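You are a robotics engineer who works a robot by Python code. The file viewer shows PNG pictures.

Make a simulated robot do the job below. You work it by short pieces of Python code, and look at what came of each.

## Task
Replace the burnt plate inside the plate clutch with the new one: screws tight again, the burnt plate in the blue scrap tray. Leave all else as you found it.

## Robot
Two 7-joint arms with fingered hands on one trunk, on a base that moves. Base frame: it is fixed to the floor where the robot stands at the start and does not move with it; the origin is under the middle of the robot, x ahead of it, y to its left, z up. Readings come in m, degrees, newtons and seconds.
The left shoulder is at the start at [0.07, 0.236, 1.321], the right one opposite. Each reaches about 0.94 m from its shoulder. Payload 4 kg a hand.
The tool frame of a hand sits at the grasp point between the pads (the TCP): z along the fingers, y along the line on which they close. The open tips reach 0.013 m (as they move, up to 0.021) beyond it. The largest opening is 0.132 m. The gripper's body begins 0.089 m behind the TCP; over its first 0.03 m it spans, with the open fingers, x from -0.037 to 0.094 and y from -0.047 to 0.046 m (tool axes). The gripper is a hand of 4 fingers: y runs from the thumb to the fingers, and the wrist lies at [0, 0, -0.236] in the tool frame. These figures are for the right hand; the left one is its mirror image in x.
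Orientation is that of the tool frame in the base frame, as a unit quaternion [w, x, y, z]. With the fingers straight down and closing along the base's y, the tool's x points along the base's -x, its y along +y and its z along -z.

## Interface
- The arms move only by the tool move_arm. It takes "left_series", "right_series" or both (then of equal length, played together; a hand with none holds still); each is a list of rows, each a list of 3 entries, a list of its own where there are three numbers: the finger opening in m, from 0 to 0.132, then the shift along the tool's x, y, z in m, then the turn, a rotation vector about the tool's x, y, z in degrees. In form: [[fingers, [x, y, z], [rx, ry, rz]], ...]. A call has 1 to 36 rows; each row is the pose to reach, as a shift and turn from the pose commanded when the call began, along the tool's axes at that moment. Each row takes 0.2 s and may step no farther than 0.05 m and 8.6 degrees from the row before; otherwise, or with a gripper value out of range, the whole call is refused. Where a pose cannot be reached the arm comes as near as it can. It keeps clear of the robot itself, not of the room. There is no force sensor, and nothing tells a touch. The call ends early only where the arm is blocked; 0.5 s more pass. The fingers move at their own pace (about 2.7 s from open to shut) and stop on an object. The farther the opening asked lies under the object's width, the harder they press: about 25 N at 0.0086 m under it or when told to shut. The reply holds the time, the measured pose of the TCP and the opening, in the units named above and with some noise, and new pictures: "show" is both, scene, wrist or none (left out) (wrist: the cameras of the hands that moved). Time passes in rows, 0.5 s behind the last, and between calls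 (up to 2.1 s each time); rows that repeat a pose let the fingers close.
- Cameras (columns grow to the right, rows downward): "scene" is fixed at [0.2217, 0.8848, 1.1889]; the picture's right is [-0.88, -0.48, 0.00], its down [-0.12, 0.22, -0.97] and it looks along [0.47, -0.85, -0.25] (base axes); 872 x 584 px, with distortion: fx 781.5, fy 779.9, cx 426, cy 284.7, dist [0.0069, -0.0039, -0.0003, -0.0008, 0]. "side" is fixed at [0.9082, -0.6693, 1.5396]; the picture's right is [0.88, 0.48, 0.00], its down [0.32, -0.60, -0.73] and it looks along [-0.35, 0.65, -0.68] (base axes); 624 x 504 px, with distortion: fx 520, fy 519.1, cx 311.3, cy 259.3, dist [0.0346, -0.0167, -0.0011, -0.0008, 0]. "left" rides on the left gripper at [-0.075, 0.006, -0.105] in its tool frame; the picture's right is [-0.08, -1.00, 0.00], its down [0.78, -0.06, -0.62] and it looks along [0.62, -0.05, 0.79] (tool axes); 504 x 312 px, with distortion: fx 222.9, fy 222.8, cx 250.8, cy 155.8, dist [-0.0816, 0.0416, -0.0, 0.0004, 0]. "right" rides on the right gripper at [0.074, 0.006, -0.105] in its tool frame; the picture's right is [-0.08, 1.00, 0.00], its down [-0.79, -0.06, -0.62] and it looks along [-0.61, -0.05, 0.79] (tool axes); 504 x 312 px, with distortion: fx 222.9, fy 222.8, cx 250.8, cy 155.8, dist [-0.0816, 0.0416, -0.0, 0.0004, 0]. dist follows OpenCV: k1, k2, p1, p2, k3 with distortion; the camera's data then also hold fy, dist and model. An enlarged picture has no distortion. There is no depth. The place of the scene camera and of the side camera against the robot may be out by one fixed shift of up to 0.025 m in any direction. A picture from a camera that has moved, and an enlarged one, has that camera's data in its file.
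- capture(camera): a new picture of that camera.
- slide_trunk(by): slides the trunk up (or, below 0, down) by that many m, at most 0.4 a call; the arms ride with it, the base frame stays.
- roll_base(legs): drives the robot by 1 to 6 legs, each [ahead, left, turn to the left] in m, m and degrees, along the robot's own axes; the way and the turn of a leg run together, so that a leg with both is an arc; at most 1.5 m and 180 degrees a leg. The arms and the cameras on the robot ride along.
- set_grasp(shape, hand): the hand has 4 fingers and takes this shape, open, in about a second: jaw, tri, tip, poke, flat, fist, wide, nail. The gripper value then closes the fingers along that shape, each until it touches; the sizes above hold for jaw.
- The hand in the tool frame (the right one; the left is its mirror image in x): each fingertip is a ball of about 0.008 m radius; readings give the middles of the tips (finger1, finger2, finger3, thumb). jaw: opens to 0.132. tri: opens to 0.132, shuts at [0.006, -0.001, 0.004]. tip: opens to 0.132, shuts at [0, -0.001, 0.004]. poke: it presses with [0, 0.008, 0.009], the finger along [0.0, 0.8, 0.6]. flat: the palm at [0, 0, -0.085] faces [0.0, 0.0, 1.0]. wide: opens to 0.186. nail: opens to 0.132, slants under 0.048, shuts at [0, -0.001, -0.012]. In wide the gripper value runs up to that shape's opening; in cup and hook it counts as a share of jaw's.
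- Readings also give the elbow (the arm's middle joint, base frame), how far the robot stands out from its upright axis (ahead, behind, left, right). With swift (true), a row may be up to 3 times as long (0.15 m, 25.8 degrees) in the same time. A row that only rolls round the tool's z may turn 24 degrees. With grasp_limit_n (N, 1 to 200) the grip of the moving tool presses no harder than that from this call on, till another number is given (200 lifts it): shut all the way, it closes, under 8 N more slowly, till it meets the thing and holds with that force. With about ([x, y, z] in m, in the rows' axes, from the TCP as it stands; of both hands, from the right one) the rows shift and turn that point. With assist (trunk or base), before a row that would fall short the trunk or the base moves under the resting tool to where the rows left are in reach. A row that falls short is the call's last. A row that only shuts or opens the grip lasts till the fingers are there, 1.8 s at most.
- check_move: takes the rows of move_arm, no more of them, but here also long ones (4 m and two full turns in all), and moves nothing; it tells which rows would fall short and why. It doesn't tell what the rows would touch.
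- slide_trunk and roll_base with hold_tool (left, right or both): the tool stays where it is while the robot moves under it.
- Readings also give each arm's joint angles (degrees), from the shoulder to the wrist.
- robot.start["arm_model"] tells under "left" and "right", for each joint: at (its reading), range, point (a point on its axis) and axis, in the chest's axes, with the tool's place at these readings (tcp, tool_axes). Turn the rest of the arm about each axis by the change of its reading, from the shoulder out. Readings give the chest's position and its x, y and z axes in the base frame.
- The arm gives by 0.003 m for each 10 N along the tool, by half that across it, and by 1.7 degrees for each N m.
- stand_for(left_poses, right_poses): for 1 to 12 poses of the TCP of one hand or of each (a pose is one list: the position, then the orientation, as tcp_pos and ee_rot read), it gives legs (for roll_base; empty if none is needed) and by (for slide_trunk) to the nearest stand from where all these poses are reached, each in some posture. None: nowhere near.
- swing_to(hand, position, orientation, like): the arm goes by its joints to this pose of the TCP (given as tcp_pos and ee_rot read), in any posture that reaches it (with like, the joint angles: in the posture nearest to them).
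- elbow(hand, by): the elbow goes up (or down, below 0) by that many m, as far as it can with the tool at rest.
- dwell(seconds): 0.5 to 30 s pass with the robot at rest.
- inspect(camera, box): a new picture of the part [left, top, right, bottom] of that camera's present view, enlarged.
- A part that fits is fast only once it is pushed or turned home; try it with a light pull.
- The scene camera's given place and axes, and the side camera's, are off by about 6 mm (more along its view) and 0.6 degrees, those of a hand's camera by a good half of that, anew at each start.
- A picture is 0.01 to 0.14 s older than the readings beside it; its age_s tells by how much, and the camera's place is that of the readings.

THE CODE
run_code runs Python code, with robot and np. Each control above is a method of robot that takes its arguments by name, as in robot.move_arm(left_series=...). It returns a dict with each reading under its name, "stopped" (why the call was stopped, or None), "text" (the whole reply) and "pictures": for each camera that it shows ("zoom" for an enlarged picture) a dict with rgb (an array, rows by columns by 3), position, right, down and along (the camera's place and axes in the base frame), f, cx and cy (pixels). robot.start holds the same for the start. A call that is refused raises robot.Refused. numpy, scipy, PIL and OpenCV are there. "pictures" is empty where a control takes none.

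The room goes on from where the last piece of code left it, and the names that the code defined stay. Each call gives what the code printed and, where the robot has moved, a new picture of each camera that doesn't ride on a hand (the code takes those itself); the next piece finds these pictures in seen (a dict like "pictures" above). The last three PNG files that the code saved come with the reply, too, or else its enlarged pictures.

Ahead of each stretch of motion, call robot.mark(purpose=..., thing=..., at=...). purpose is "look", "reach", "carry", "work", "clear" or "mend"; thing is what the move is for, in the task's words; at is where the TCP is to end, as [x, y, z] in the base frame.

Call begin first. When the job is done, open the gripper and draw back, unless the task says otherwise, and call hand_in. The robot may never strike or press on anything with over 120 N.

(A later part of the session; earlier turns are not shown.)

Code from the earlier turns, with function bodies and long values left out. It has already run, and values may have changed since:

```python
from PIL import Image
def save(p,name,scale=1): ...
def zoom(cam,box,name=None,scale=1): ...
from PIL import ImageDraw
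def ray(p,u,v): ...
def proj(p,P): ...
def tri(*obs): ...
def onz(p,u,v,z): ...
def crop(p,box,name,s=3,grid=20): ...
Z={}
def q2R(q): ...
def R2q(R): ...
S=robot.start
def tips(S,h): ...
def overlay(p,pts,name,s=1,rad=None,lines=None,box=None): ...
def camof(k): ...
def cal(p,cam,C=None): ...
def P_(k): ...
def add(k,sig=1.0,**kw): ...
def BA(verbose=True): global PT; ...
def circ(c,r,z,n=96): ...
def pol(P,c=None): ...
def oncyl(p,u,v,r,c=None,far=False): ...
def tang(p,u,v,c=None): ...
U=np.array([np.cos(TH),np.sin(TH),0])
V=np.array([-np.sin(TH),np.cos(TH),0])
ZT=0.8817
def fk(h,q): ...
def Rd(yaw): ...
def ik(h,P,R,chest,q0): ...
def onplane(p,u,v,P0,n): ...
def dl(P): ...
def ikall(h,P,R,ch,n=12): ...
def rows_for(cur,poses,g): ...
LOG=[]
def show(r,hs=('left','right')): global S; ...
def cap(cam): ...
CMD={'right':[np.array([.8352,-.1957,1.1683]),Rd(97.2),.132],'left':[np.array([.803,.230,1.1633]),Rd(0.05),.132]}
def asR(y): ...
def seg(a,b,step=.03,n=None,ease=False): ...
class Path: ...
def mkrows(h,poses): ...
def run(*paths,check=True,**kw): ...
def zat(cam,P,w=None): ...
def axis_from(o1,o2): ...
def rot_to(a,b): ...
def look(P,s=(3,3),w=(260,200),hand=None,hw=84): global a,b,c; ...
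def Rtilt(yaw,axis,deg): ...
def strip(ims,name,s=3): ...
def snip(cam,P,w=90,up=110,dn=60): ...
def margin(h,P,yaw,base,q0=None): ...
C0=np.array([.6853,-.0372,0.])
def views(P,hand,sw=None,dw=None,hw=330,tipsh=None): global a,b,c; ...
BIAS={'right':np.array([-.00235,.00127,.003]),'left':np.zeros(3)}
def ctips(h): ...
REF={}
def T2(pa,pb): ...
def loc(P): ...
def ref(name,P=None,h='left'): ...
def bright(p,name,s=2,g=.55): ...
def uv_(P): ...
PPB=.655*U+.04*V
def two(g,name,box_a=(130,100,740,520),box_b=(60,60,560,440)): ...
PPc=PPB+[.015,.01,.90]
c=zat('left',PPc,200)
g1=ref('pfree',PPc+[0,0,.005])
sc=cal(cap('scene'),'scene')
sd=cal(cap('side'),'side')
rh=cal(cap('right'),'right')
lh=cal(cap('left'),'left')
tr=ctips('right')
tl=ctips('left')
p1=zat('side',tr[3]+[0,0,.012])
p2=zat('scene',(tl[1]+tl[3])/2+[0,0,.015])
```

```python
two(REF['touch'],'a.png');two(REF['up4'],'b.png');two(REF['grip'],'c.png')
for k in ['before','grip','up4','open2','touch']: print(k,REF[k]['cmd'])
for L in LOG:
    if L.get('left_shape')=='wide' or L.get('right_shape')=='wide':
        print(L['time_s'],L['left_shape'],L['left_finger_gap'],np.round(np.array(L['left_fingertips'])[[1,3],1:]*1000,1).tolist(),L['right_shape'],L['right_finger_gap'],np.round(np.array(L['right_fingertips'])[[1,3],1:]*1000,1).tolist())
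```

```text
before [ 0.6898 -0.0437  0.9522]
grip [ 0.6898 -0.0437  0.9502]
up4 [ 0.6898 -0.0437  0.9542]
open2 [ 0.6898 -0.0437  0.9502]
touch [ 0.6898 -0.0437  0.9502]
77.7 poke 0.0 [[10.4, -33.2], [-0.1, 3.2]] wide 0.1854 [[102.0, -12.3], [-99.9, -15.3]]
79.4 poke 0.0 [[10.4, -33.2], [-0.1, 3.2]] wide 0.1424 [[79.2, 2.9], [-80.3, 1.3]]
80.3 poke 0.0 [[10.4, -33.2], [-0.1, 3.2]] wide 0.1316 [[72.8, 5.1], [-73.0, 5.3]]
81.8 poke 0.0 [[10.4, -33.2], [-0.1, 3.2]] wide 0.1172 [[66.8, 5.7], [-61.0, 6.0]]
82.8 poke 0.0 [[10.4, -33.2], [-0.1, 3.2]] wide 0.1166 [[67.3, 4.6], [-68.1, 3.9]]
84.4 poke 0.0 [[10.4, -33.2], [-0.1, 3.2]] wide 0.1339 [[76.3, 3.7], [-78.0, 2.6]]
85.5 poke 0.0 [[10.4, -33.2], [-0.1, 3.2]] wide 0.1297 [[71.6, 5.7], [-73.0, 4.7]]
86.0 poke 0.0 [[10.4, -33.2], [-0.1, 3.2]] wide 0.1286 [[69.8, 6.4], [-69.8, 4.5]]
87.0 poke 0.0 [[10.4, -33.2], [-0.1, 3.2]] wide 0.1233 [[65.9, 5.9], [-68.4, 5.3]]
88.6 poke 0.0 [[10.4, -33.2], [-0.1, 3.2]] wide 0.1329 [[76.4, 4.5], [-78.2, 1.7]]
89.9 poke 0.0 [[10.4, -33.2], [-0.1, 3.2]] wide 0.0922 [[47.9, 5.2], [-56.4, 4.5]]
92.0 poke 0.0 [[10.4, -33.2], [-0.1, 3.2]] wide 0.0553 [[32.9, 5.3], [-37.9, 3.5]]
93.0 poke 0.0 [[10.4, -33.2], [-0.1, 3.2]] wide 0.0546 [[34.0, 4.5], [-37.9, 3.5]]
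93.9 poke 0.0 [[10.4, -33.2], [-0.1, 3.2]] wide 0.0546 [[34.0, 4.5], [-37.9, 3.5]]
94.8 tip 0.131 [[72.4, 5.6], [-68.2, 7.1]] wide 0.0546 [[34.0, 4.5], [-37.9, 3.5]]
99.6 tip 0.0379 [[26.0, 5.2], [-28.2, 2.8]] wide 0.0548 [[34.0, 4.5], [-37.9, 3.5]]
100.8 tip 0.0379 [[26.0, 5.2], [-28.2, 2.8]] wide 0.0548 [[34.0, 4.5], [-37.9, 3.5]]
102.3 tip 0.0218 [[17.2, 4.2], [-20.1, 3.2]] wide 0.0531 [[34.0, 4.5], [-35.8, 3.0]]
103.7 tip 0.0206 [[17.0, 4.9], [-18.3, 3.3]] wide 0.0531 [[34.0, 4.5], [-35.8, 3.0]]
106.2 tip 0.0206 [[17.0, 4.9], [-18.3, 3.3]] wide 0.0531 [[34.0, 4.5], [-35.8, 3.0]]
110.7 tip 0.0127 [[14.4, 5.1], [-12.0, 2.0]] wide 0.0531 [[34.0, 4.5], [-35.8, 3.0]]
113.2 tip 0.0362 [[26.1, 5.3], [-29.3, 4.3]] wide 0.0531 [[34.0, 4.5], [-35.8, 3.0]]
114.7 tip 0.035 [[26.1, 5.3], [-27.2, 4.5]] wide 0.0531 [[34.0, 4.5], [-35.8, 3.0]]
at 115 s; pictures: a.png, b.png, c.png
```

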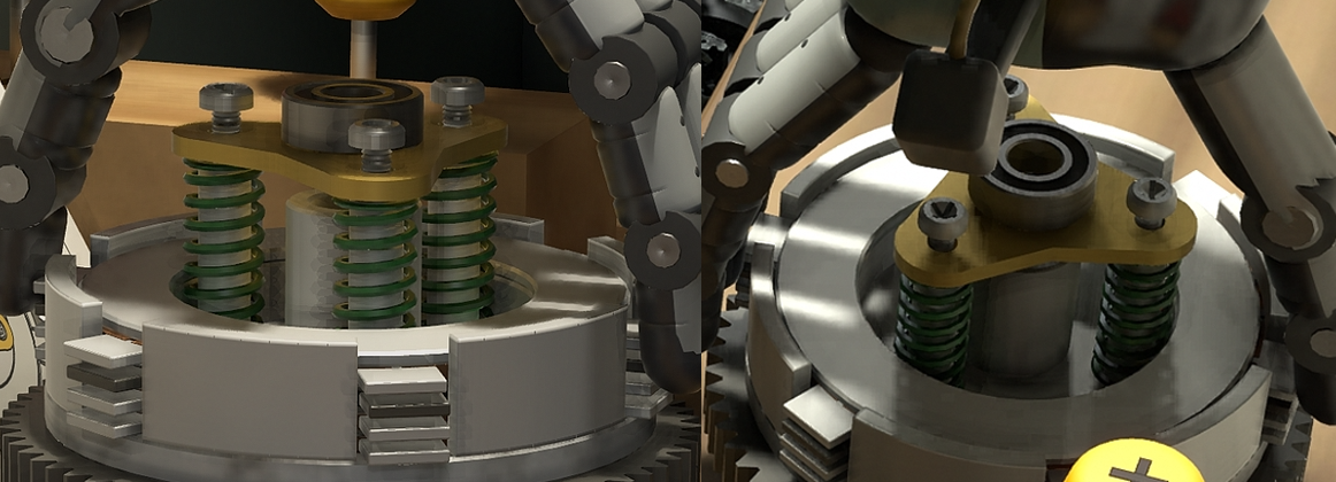

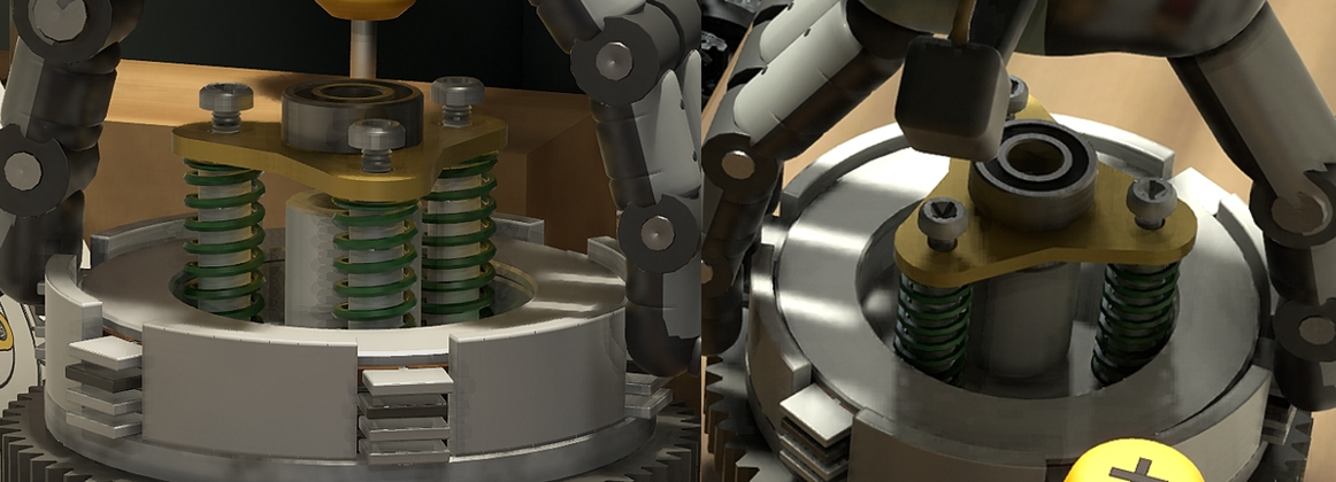

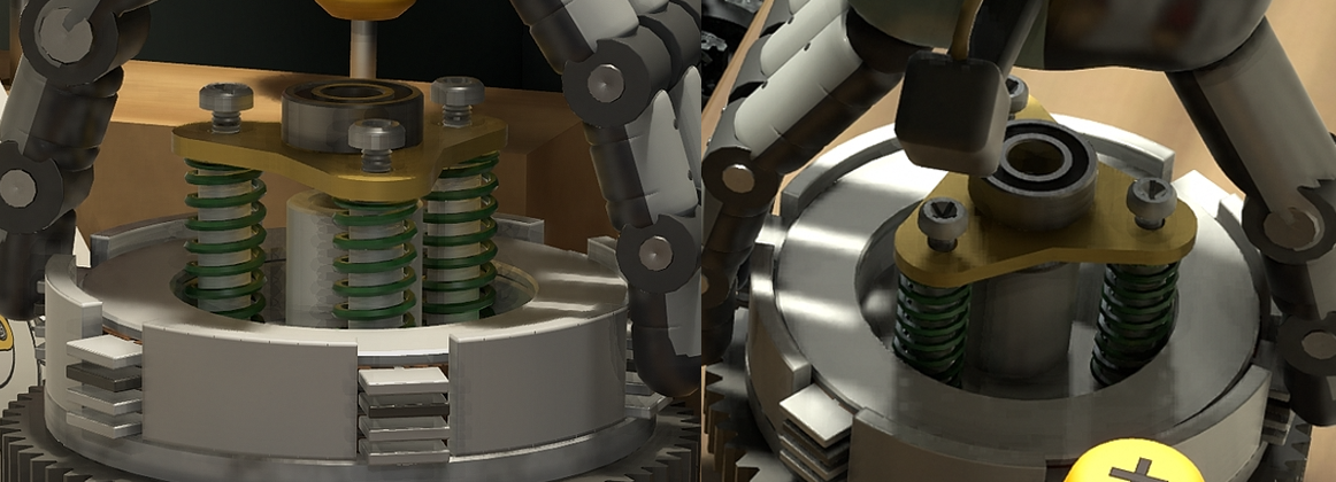

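```python
P=np.array([0.657,0.125,0.9])
a=zat('scene',P);b=zat('side',P);c=zat('left',P,130)
bright(a,'a.png',1.5,.7);bright(b,'b.png',2,.7);bright(c,'c.png',2.4,.7)
print(a['rgb'].shape,b['rgb'].shape,c['rgb'].shape,c['position'])
```

```text
(583, 872, 3) (503, 624, 3) (313, 504, 3) [0.5955 0.1837 1.0969]
at 115 s; pictures: a.png, b.png, c.png
```

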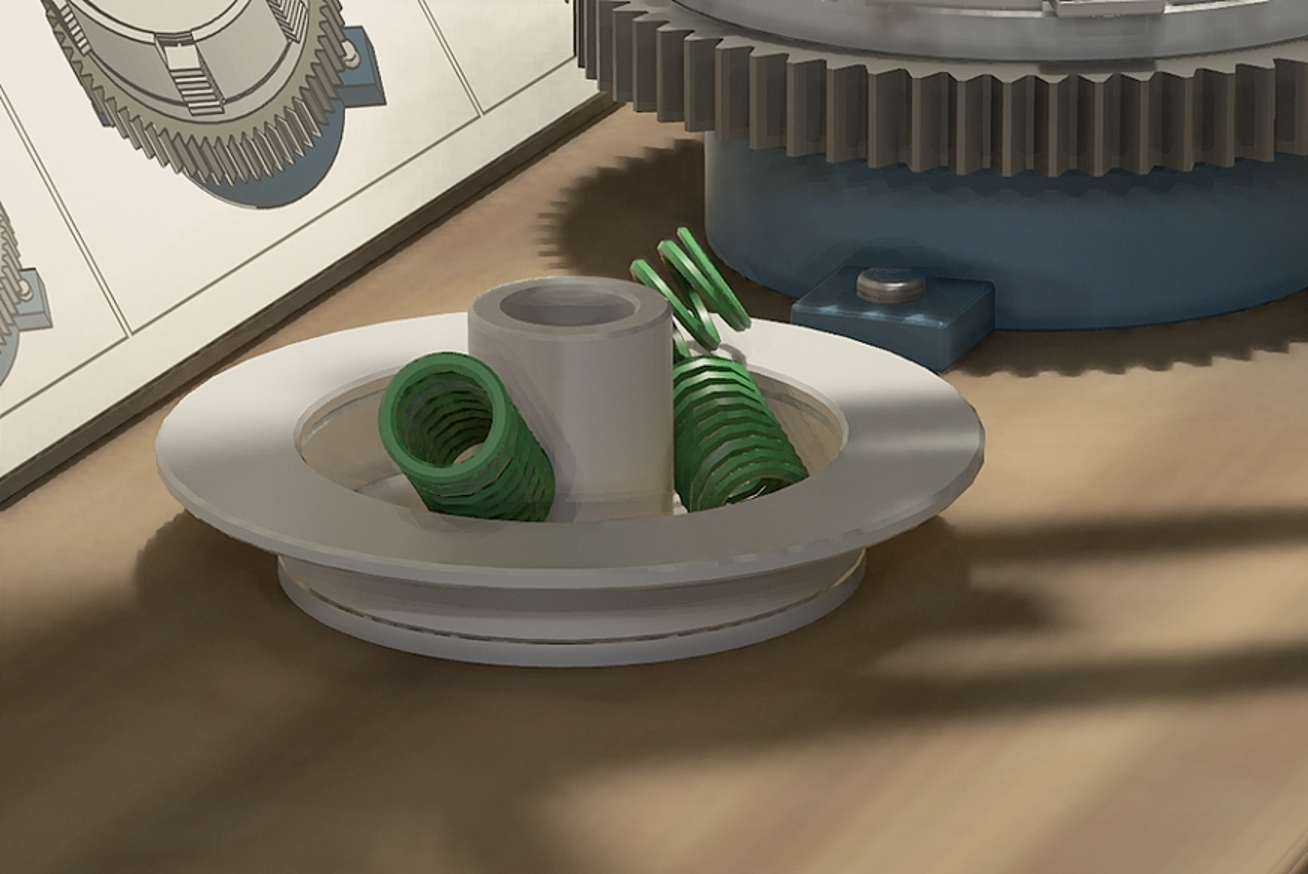

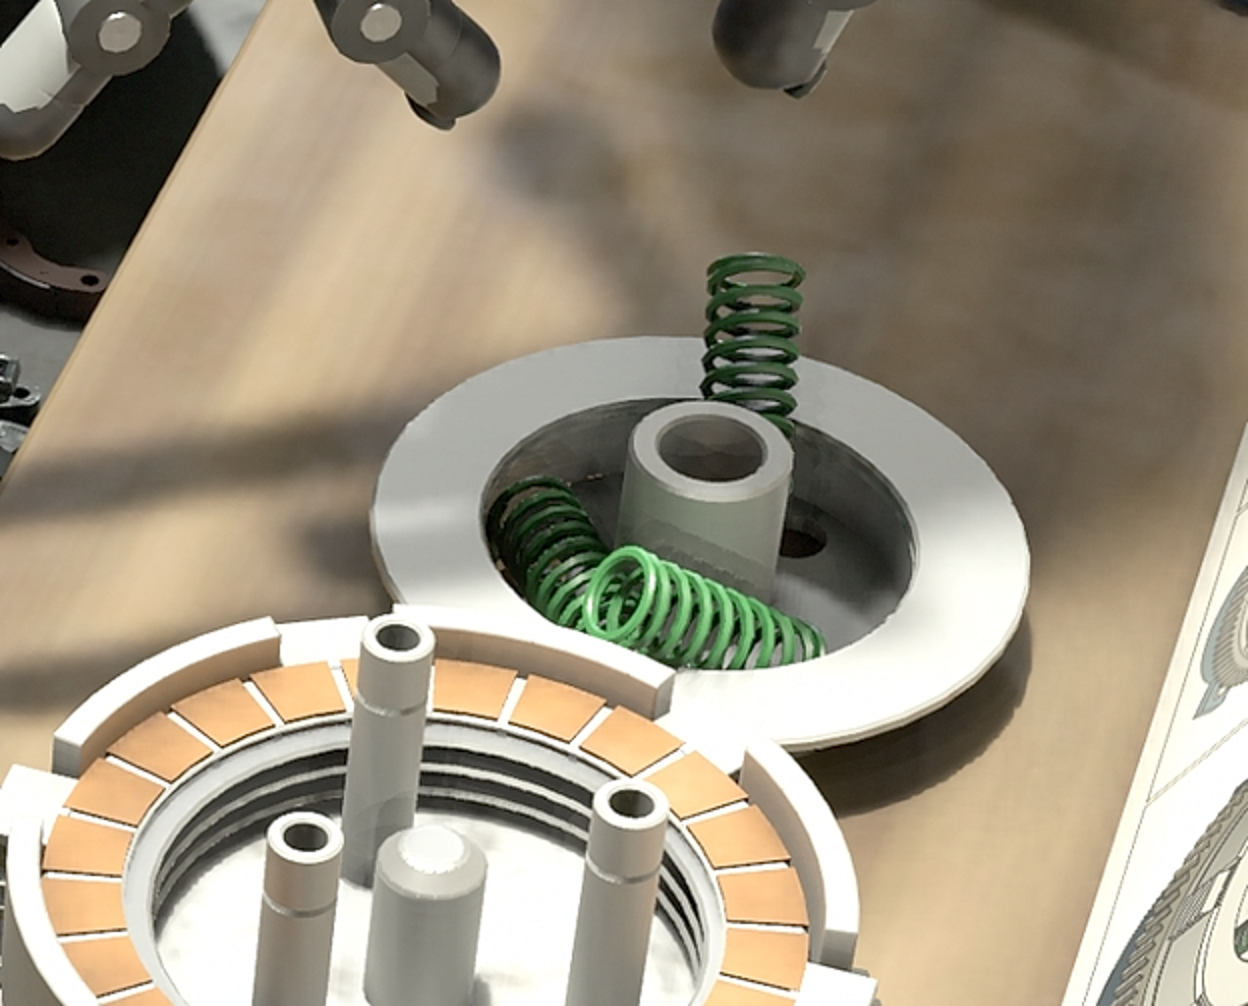

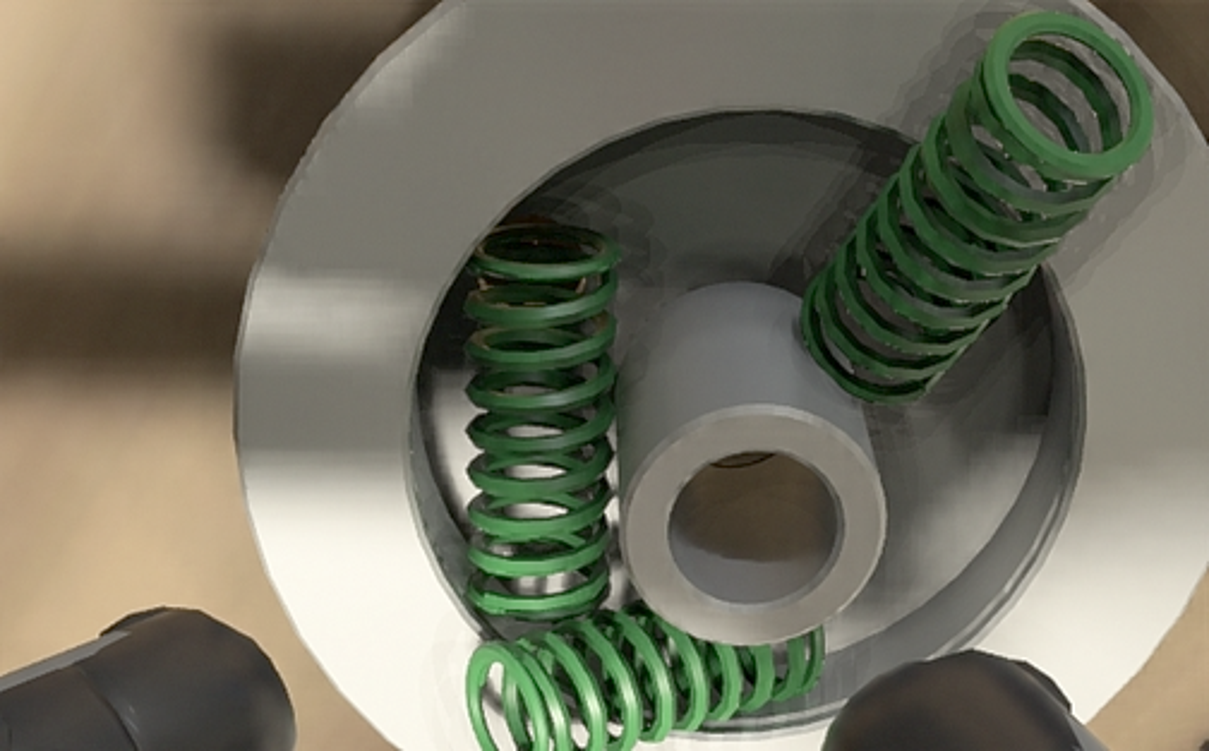

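```python
def A_(u,v): return (a,u/1.5-.17,v/1.5-.17)
def B_(u,v): return (b,u/2-.25,v/2-.25)
def C_(u,v): return (c,u/2.4-.3,v/2.4-.3)
hubT,e=tri(A_(570,305),B_(711,449));print('hub',hubT,e,tri(A_(570,305),B_(711,449),C_(753,524)))
def shiftcam(p,obs,P):
    o,d=ray(*obs);v=P-o;dl=v-d*(v@d);p['position']=p['position']+dl;return dl
print('hand shift',shiftcam(c,C_(753,524),hubT)*1000)
t1=tri(A_(442,415),B_(757,268),C_(1067,95));t2=tri(A_(713,278),B_(617,593),C_(497,703));print(t1,t2)
def circ(P,n,r,k=40):
    n=np.array(n,float);n/=np.linalg.norm(n);e1=np.cross(n,[0.3,0.5,0.81]);e1/=np.linalg.norm(e1);e2=np.cross(n,e1);t=np.linspace(0,2*np.pi,k)
    return P+r*(np.outer(np.cos(t),e1)+np.outer(np.sin(t),e2))
def onsph(obs,P,L):
    o,d=ray(*obs);m=o-P;bq=m@d;q=bq*bq-(m@m-L*L);return [o+d*(-bq+s*np.sqrt(max(q,0))) for s in(-1,1)]
print(onsph(C_(872,335),t1[0],.039),onsph(C_(803,662),t2[0],.039),tri(C_(803,662),B_(805,660)))
print(tri(C_(543,255),B_(533,505)),tri(C_(543,255),A_(748,515)),tri(C_(538,590),A_(712,392)))
```

```text
hub [0.6706 0.1242 0.9159] [6.869772276894602e-05, 6.86977227686476e-05] (array([0.6709, 0.1269, 0.9157]), [0.0018917099206702615, 0.0016058617316704494, 0.0029134258263280636])
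hand shift [-2.4382 -4.6737  0.3692]
(array([0.6602, 0.1722, 0.9173]), [0.0008326613877393101, 0.0008619586188186552, 0.0008282459537132445]) (array([0.6688, 0.0886, 0.9101]), [0.00040189851432416646, 0.0001375662448808142, 0.0005367715415209094])
[array([0.6515, 0.1515, 0.9492]), array([0.6724, 0.1416, 0.8963])] [array([0.6794, 0.1212, 0.9288]), array([0.6975, 0.109 , 0.8934])] (array([0.697 , 0.1085, 0.8928]), [0.0008323808832573383, 0.0008323808832573824])
(array([0.642 , 0.1238, 0.8938]), [0.00035043938192229454, 0.00035043938192231894]) (array([0.6435, 0.1234, 0.8911]), [0.0005483946390781642, 0.0005483946390781585]) (array([0.6663, 0.0958, 0.8965]), [0.0008840725463876144, 0.0008840725463875913])
at 115 s; pictures: none, as the robot has not moved
```

```python
PPC=np.array([hubT[0],hubT[1],0])
SP=[(np.array([0.6724,0.1416,0.8963]),t1[0]),(np.array([0.6972,0.1087,0.893]),t2[0]),(np.array([0.6425,0.1236,0.8928]),np.array([0.6663,0.0945,0.8955]))]
def cyl(P0,P1,r):
    n=P1-P0;return [circ(P0,n,r),circ(P1,n,r),np.array([P0,P1])]
L=[circ(PPC+[0,0,ZT+.0175],[0,0,1],.055),circ(PPC+[0,0,ZT+.0175],[0,0,1],.036),circ(hubT,[0,0,1],.0134)]
for p0,p1 in SP:
    L+=cyl(p0,p1,.0081);d=p1-p0;print('len',np.linalg.norm(d),'az',np.degrees(np.arctan2(d[1],d[0])),'el',np.degrees(np.arcsin(d[2]/np.linalg.norm(d))),(p0-PPC),(p1-PPC))
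overlay(a,[],'a.png',1.5,lines=L);overlay(b,[],'b.png',2,lines=L);overlay(c,[],'c.png',2.4,lines=L)
```

```text
len 0.03903381299972673 az 111.68346343984778 el 32.52484263686797 [0.0018 0.0174 0.8963] [-0.0104  0.048   0.9173]
len 0.03874670344764043 az -144.73993547612045 el 26.20082541327675 [ 0.0266 -0.0155  0.893 ] [-0.0018 -0.0356  0.9101]
len 0.03769005173782602 az -50.72131665964896 el 4.108013098440768 [-0.0281 -0.0006  0.8928] [-0.0043 -0.0297  0.8955]
at 115 s; pictures: a.png, b.png, c.png
```

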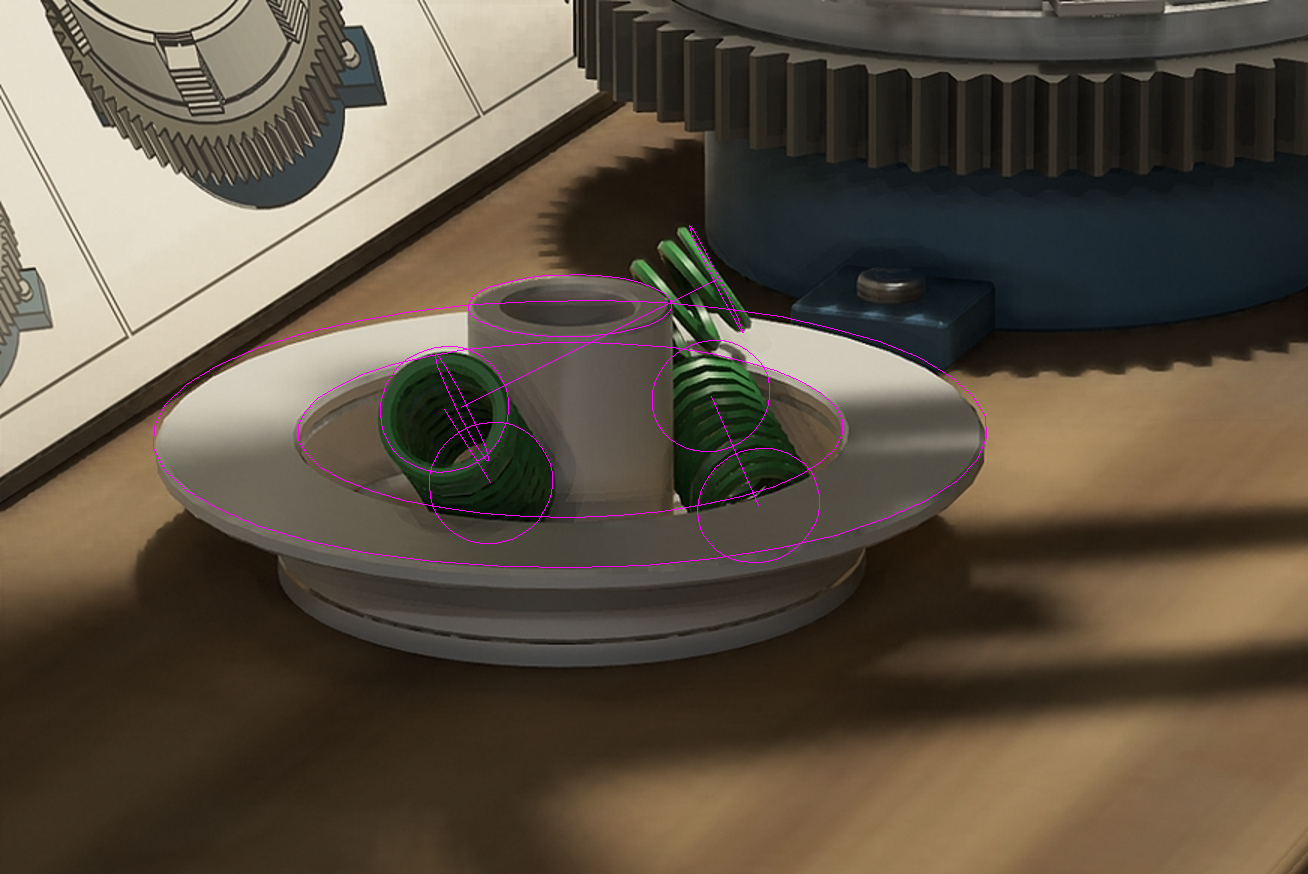

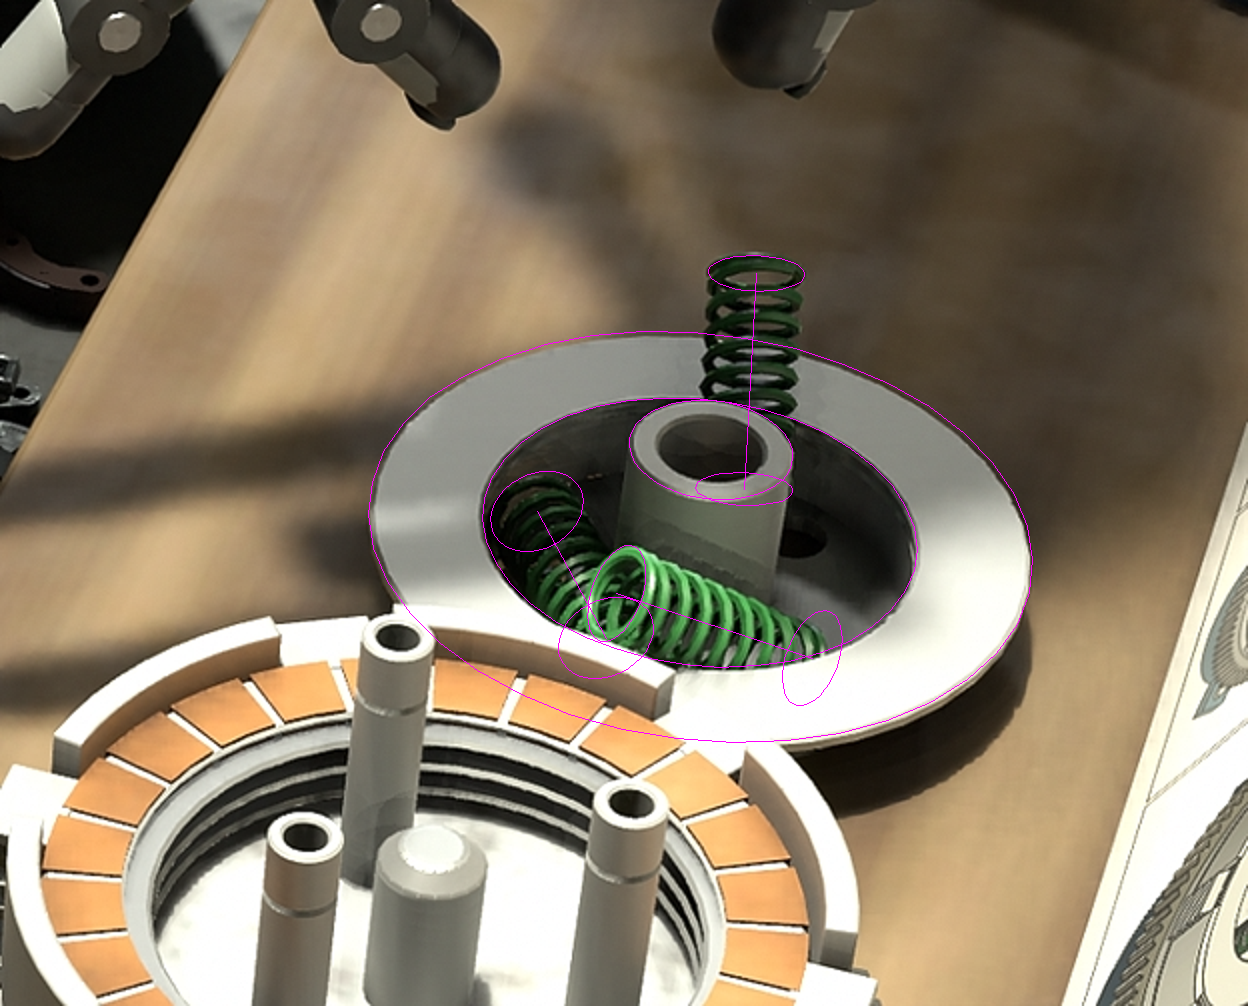

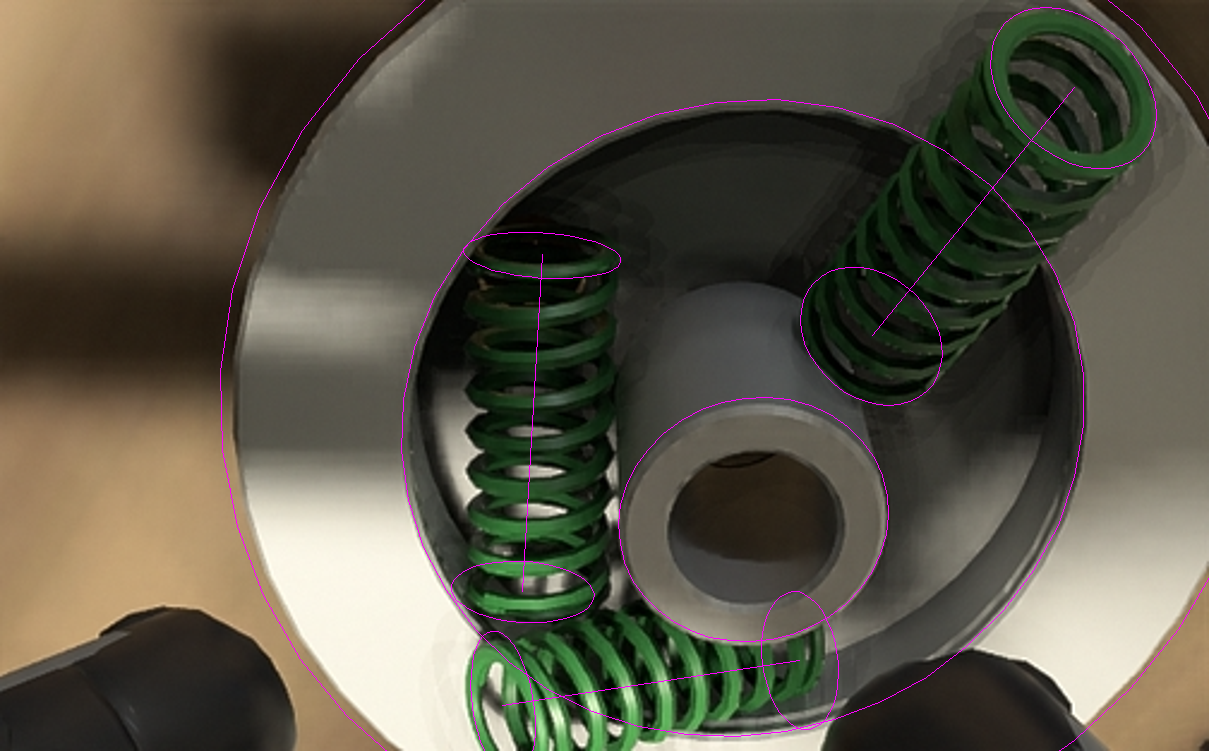

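```python
def ballov(p,t,name=None,s=2,half=.035,cen=None,lines=None,g=.65,rad=(.008,.008,.008,.0095)):
    cen=np.mean([t[1],t[3]],0) if cen is None else cen
    u,v=proj(p,cen)[0];k=p['f']/((cen-p['position'])@p['along']);w=half*k;H,W=p['rgb'].shape[:2]
    box=(int(max(0,u-w)),int(max(0,v-w*.75)),int(min(W,u+w)),int(min(H,v+w*.75)))
    im=Image.fromarray((((p['rgb']/255.)**g)*255).astype(np.uint8)).crop(box);s=760/im.width
    im=im.resize((760,int(im.height*s)),Image.BICUBIC);d=ImageDraw.Draw(im)
    T=lambda uv:((uv[0]-box[0]+.5)*s,(uv[1]-box[1]+.5)*s)
    for P,r in zip(t,rad):
        x,y=T(proj(p,P)[0]);r=r*p['f']*s/((P-p['position'])@p['along'])
        for q in range(0,360,30): d.arc([x-r,y-r,x+r,y+r],q,q+12,fill=(255,0,0))
    for L in (lines or []): d.line([T(x) for x in proj(p,L)],fill=(255,0,255))
    d.text((5,5),'%.1f px/mm'%(k*s/1000),fill=(0,255,255))
    if name: im.save(name)
    return im
def pair(h,cen=None,half=.04,name='a.png',lines=None,t=None):
    global a,b
    t=ctips(h) if t is None else t
    cen=np.mean([t[1],t[3]],0) if cen is None else np.array(cen)
    a=zat('scene',cen);b=zat('side',cen)
    i1=ballov(a,t,half=half,cen=cen,lines=lines);i2=ballov(b,t,half=half,cen=cen,lines=lines)
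    o=Image.new('RGB',(1520,max(i1.height,i2.height)));o.paste(i1,(0,0));o.paste(i2,(760,0));o.save(name)
pair('left',half=.045)
print(ctips('left'))
print(onz(zat('side',P),803/2,540/2,ZT+.0025)-PPC)
```

```text
[[0.5485 0.0794 0.9988]
 [0.6209 0.1088 0.9832]
 [0.5762 0.0426 1.    ]
 [0.663  0.1414 0.984 ]]
[0.0116 0.024  0.8842]
at 115 s; pictures: a.png
```

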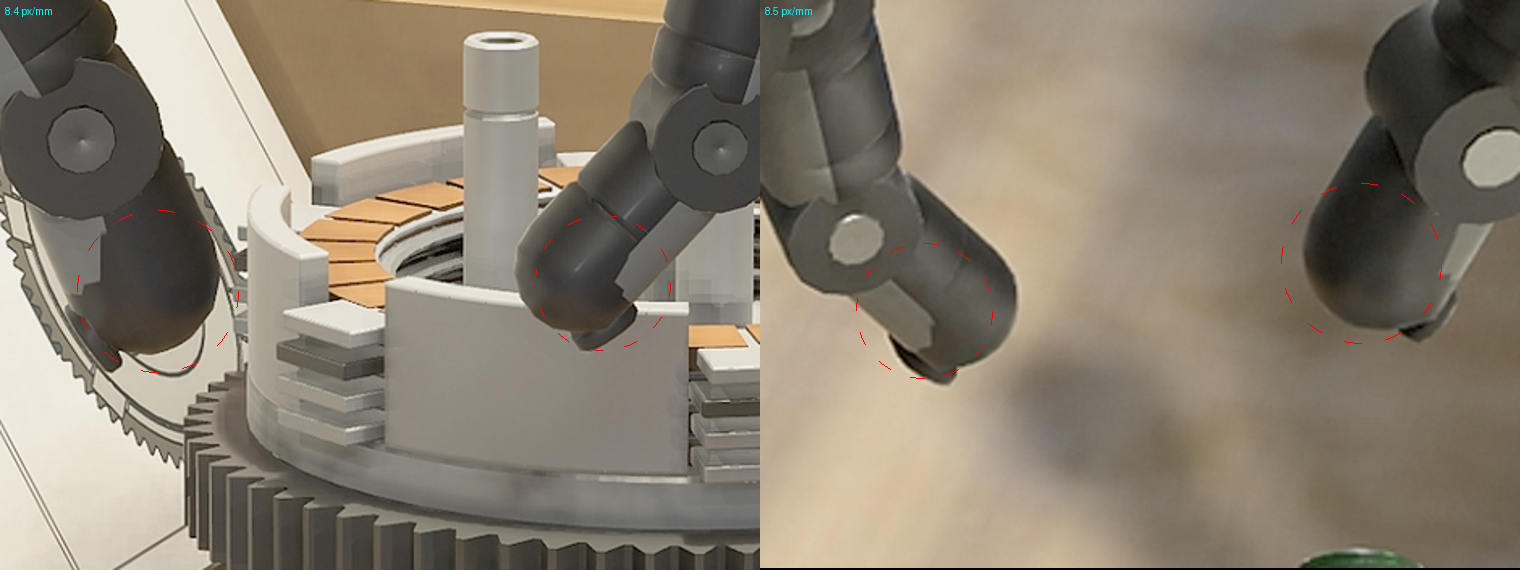

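```python
def pxfix(h,da,db,ka,kb,apply=True):
    "da,db: real minus predicted, px in the pair picture; ka,kb px/mm"
    cen=np.mean(ctips(h)[[1,3]],0);rows=[];y=[]
    for p,d,k in((a,da,ka),(b,db,kb)):
        J=np.array([(proj(p,cen+e*1e-3)[0]-proj(p,cen)[0]) for e in np.eye(3)]).T
        J/=p['f']*1e-3/((cen-p['position'])@p['along'])
        rows+=list(J);y+=list(np.array(d)/k)
    x,res,_,_=np.linalg.lstsq(np.array(rows),np.array(y),rcond=None)
    if apply: BIAS[h]=BIAS[h]+x/1000
    print('shift mm',x.round(2),'res',np.sqrt(res).round(2),'BIAS',(BIAS[h]*1000).round(2));return x/1000
pair('left',half=.045)
pxfix('left',(-21,-20),(23,-13),8.4,8.5)
def az(d,el=0): d=np.radians(d);el=np.radians(el);return np.array([np.cos(d)*np.cos(el),np.sin(d)*np.cos(el),np.sin(el)])
def tcp_for(h,G,R,off=(0,-.0007,.0045)): return np.array(G)-R@np.array(off)-BIAS[h]
ax1=(SP[0][1]-SP[0][0]);ax1/=np.linalg.norm(ax1)
G1=SP[0][1]-.0085*ax1
R1=Rtilt(111.7,az(21.7),-28)
T1=tcp_for('left',G1,R1)
p=Path('left').curve([T1+np.array([0,0,.035])+az(111.7)*.01],T1,y=R1,g=0.030,step=.016,rot=(0,.75))
print(len(p.p),[np.round(e[0],4) for e in p.p]);print(np.round(p.last[1]-R1,3))
print(robot.check_move(left_series=mkrows('left',p.p))['text'])
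```

```text
shift mm [2.46 0.61 2.27] res [0.09] BIAS [-0.1  -1.71  3.17]
8 [array([0.6456, 0.1323, 0.9834]), array([0.6479, 0.1404, 0.9765]), array([0.6507, 0.1497, 0.9673]), array([0.6537, 0.1589, 0.9561]), array([0.6567, 0.166 , 0.9436]), array([0.6591, 0.1698, 0.931 ]), array([0.6608, 0.1702, 0.9203]), array([0.6616, 0.1689, 0.9135])]
[[0. 0. 0.]
 [0. 0. 0.]
 [0. 0. 0.]]
every row is in reach
left fingertips at the last pose, as now bent (base frame): [[0.556, 0.155, 0.913], [0.636, 0.157, 0.911], [0.57, 0.118, 0.937], [0.685, 0.177, 0.912]]
at 115 s; pictures: scene, side, a.png
```

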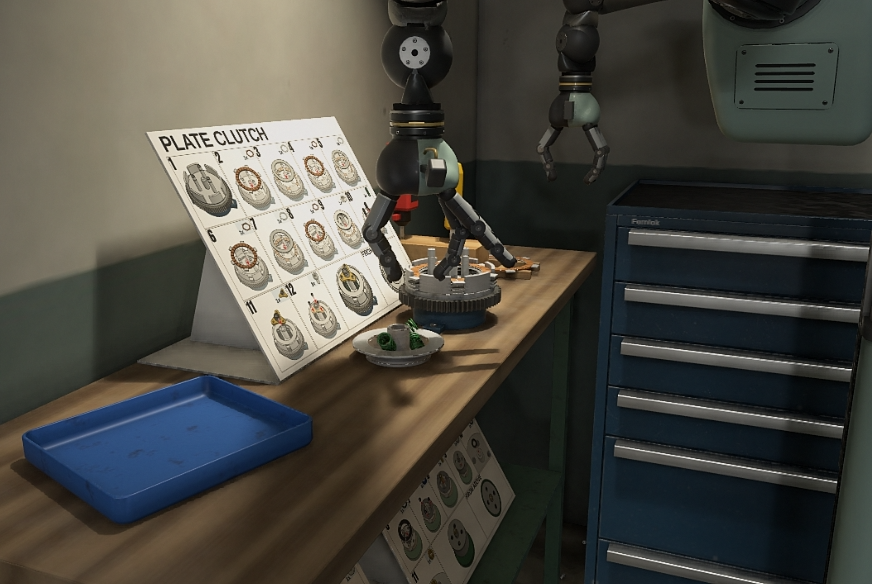

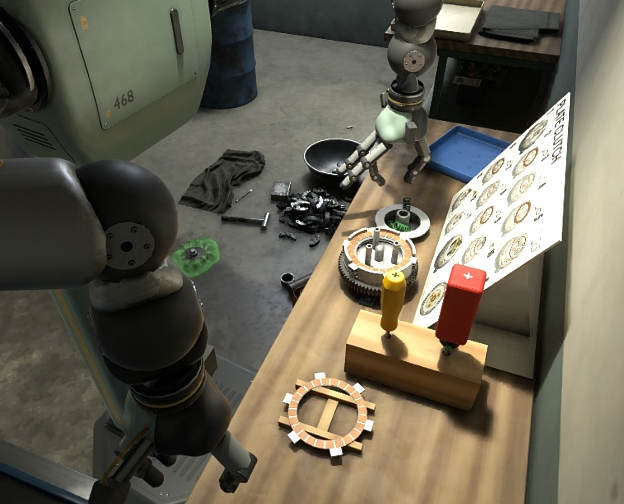

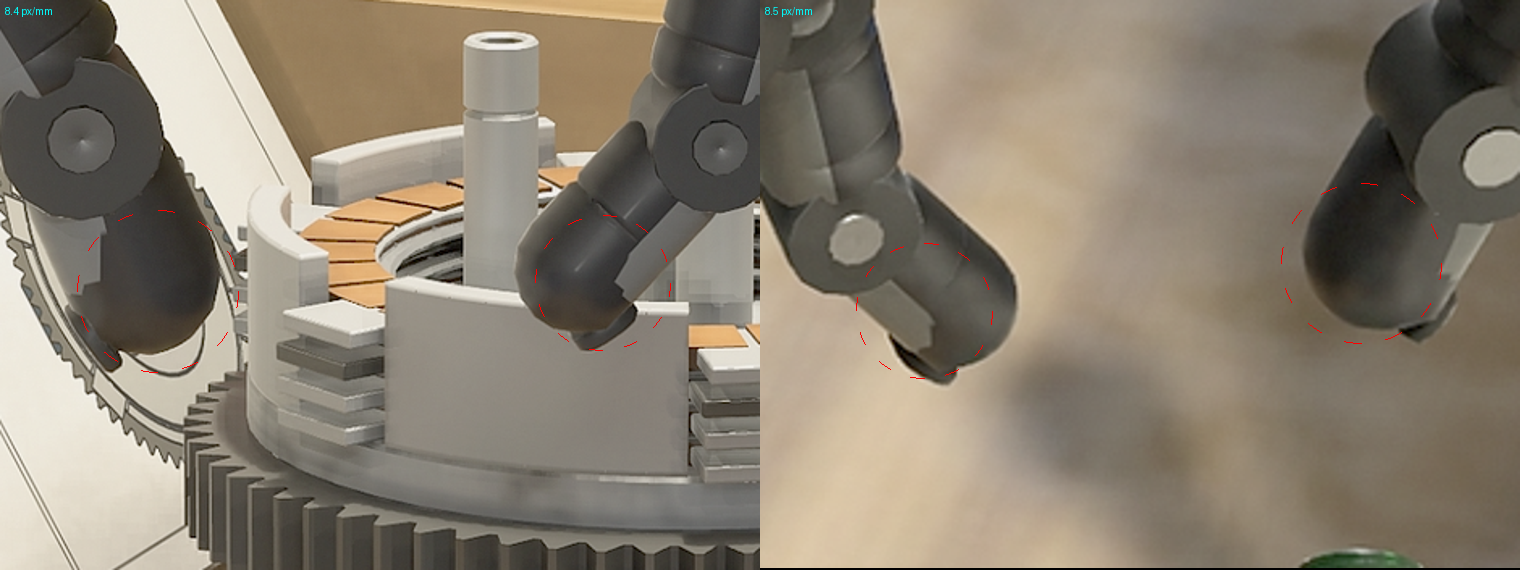

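```python
robot.mark(purpose='mend',thing='toppled spring in the pressure plate',at=T1.tolist())
run(p)
pair('left',half=.04,lines=[np.array([G1-az(21.7)*.03,G1+az(21.7)*.03])])
```

```text
t 116.7 stopped None
left [0.6601 0.1686 0.9146] yaw 111.7 z [ 0.1691 -0.436  -0.8839] gap 0.03 [103, 88, -128, 117, -47, 9, -42]
 rows 8 reading-cmd mm [-1.5 -0.3  1.1]
at 117 s; pictures: scene, side, a.png
```

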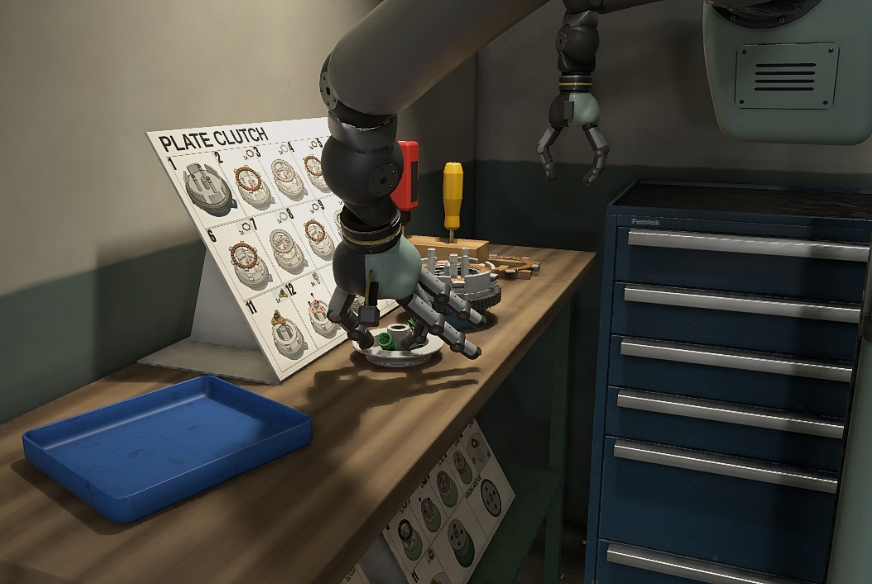

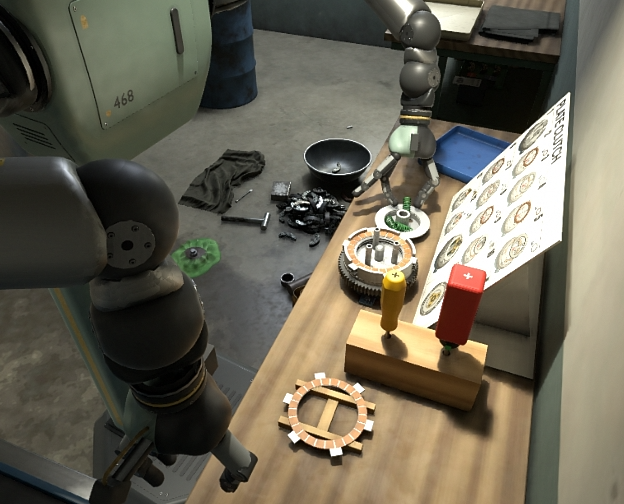

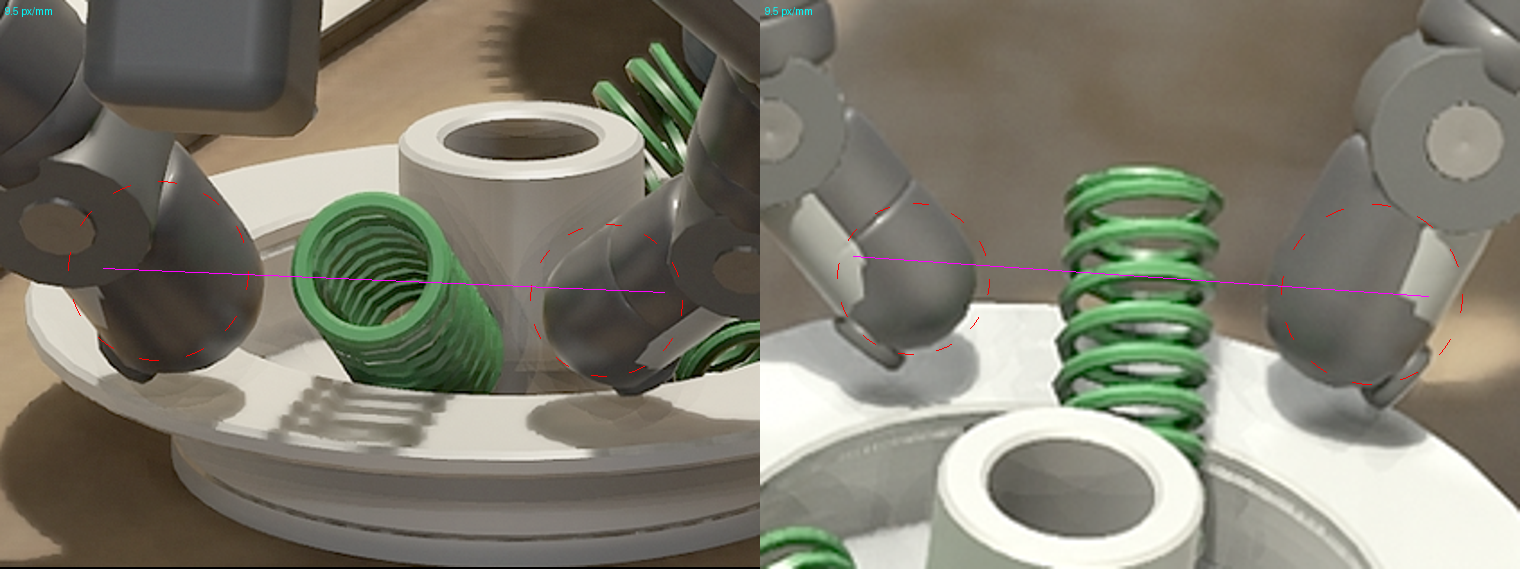

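```python
pxfix('left',(14,5),(-14,-2),9.5,9.5)
def UV(u,v,z=0): return u*U+v*V+np.array([0,0,z])
p=Path('left').to(CMD['left'][0]+az(21.7)*.0018,g=0.026,n=1).grip(0.012,2)
run(p,grasp_limit_n=3)
print(S['left_fingertips'])
pair('left',half=.04)
```

```text
shift mm [-1.59 -0.06 -0.28] res [0.12] BIAS [-1.7  -1.76  2.89]
t 118.5 stopped None
left [0.661  0.1705 0.9139] yaw 111.8 z [ 0.1697 -0.438  -0.8828] gap 0.0153 [103, 87, -127, 116, -47, 9, -42]
 rows 3 reading-cmd mm [-2.2  0.9  0.4]
[[-0.0229, 0.0951, -0.0064], [0.0002, 0.0137, 0.0052], [0.0233, 0.0941, -0.0052], [0.0, -0.017, 0.0026]]
at 119 s; pictures: scene, side, a.png
```

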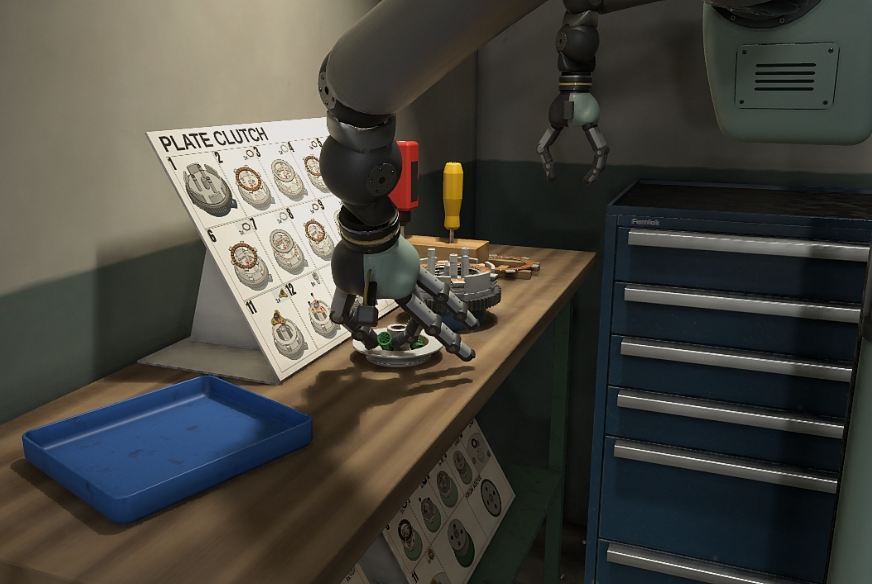

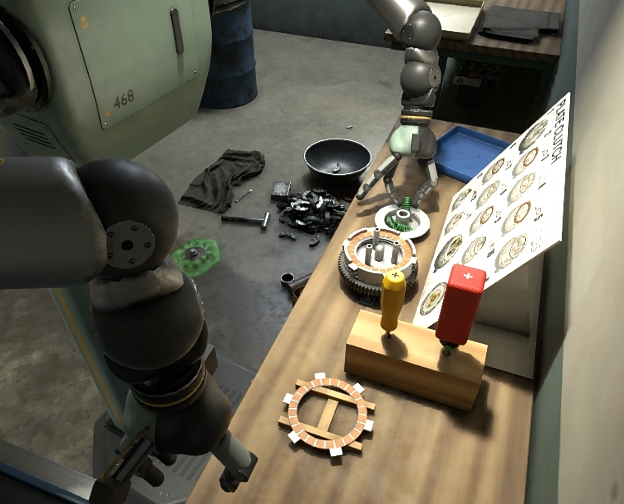

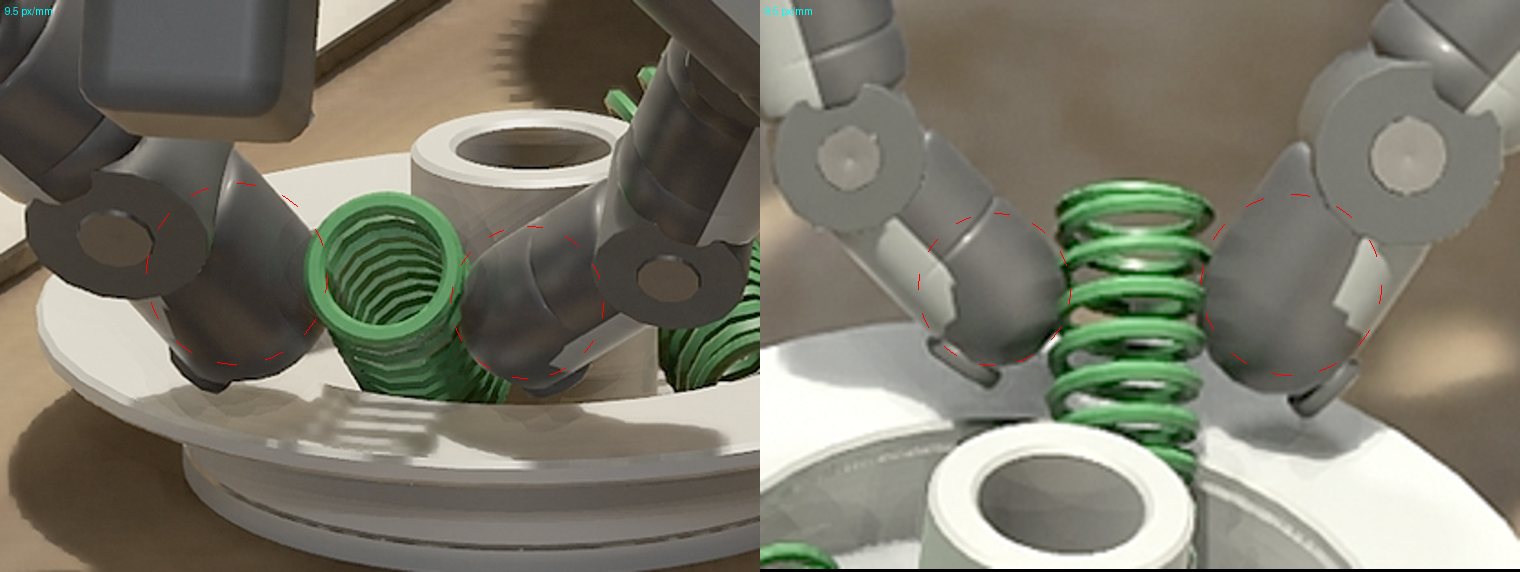

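```python
SPOT=[UV(.69,.21,ZT),UV(.69,.175,ZT),UV(.69,.14,ZT)]
R2=Rtilt(104,az(14),29.5)
T2_=tcp_for('left',SPOT[0]+[0,0,.0305+.005],R2)
P0=CMD['left'][0]
p=Path('left').curve([P0+[0,.006,.045],T2_+[0,-.02,.04]],T2_,y=R2,step=.018,rot=(.15,.9))
print(len(p.p),[round(e[0][2],3) for e in p.p])
robot.mark(purpose='mend',thing='spring, stood upright on the bench',at=T2_.tolist())
run(p)
pair('left',cen=SPOT[0]+[0,0,.022],half=.04,lines=[np.array([SPOT[0],SPOT[0]+[0,0,.05]]),circ(SPOT[0],[0,0,1],.0081)])
```

```text
11 [np.float64(0.921), np.float64(0.93), np.float64(0.939), np.float64(0.945), np.float64(0.947), np.float64(0.947), np.float64(0.945), np.float64(0.939), np.float64(0.932), np.float64(0.925), np.float64(0.918)]
t 121.3 stopped None
left [0.658 0.293 0.919] yaw 103.9 z [-0.1228  0.4771 -0.8702] gap 0.0152 [105, 52, -137, 109, -82, -13, -20]
 rows 11 reading-cmd mm [-2.1 -0.7  0.8]
at 121 s; pictures: scene, side, a.png
```

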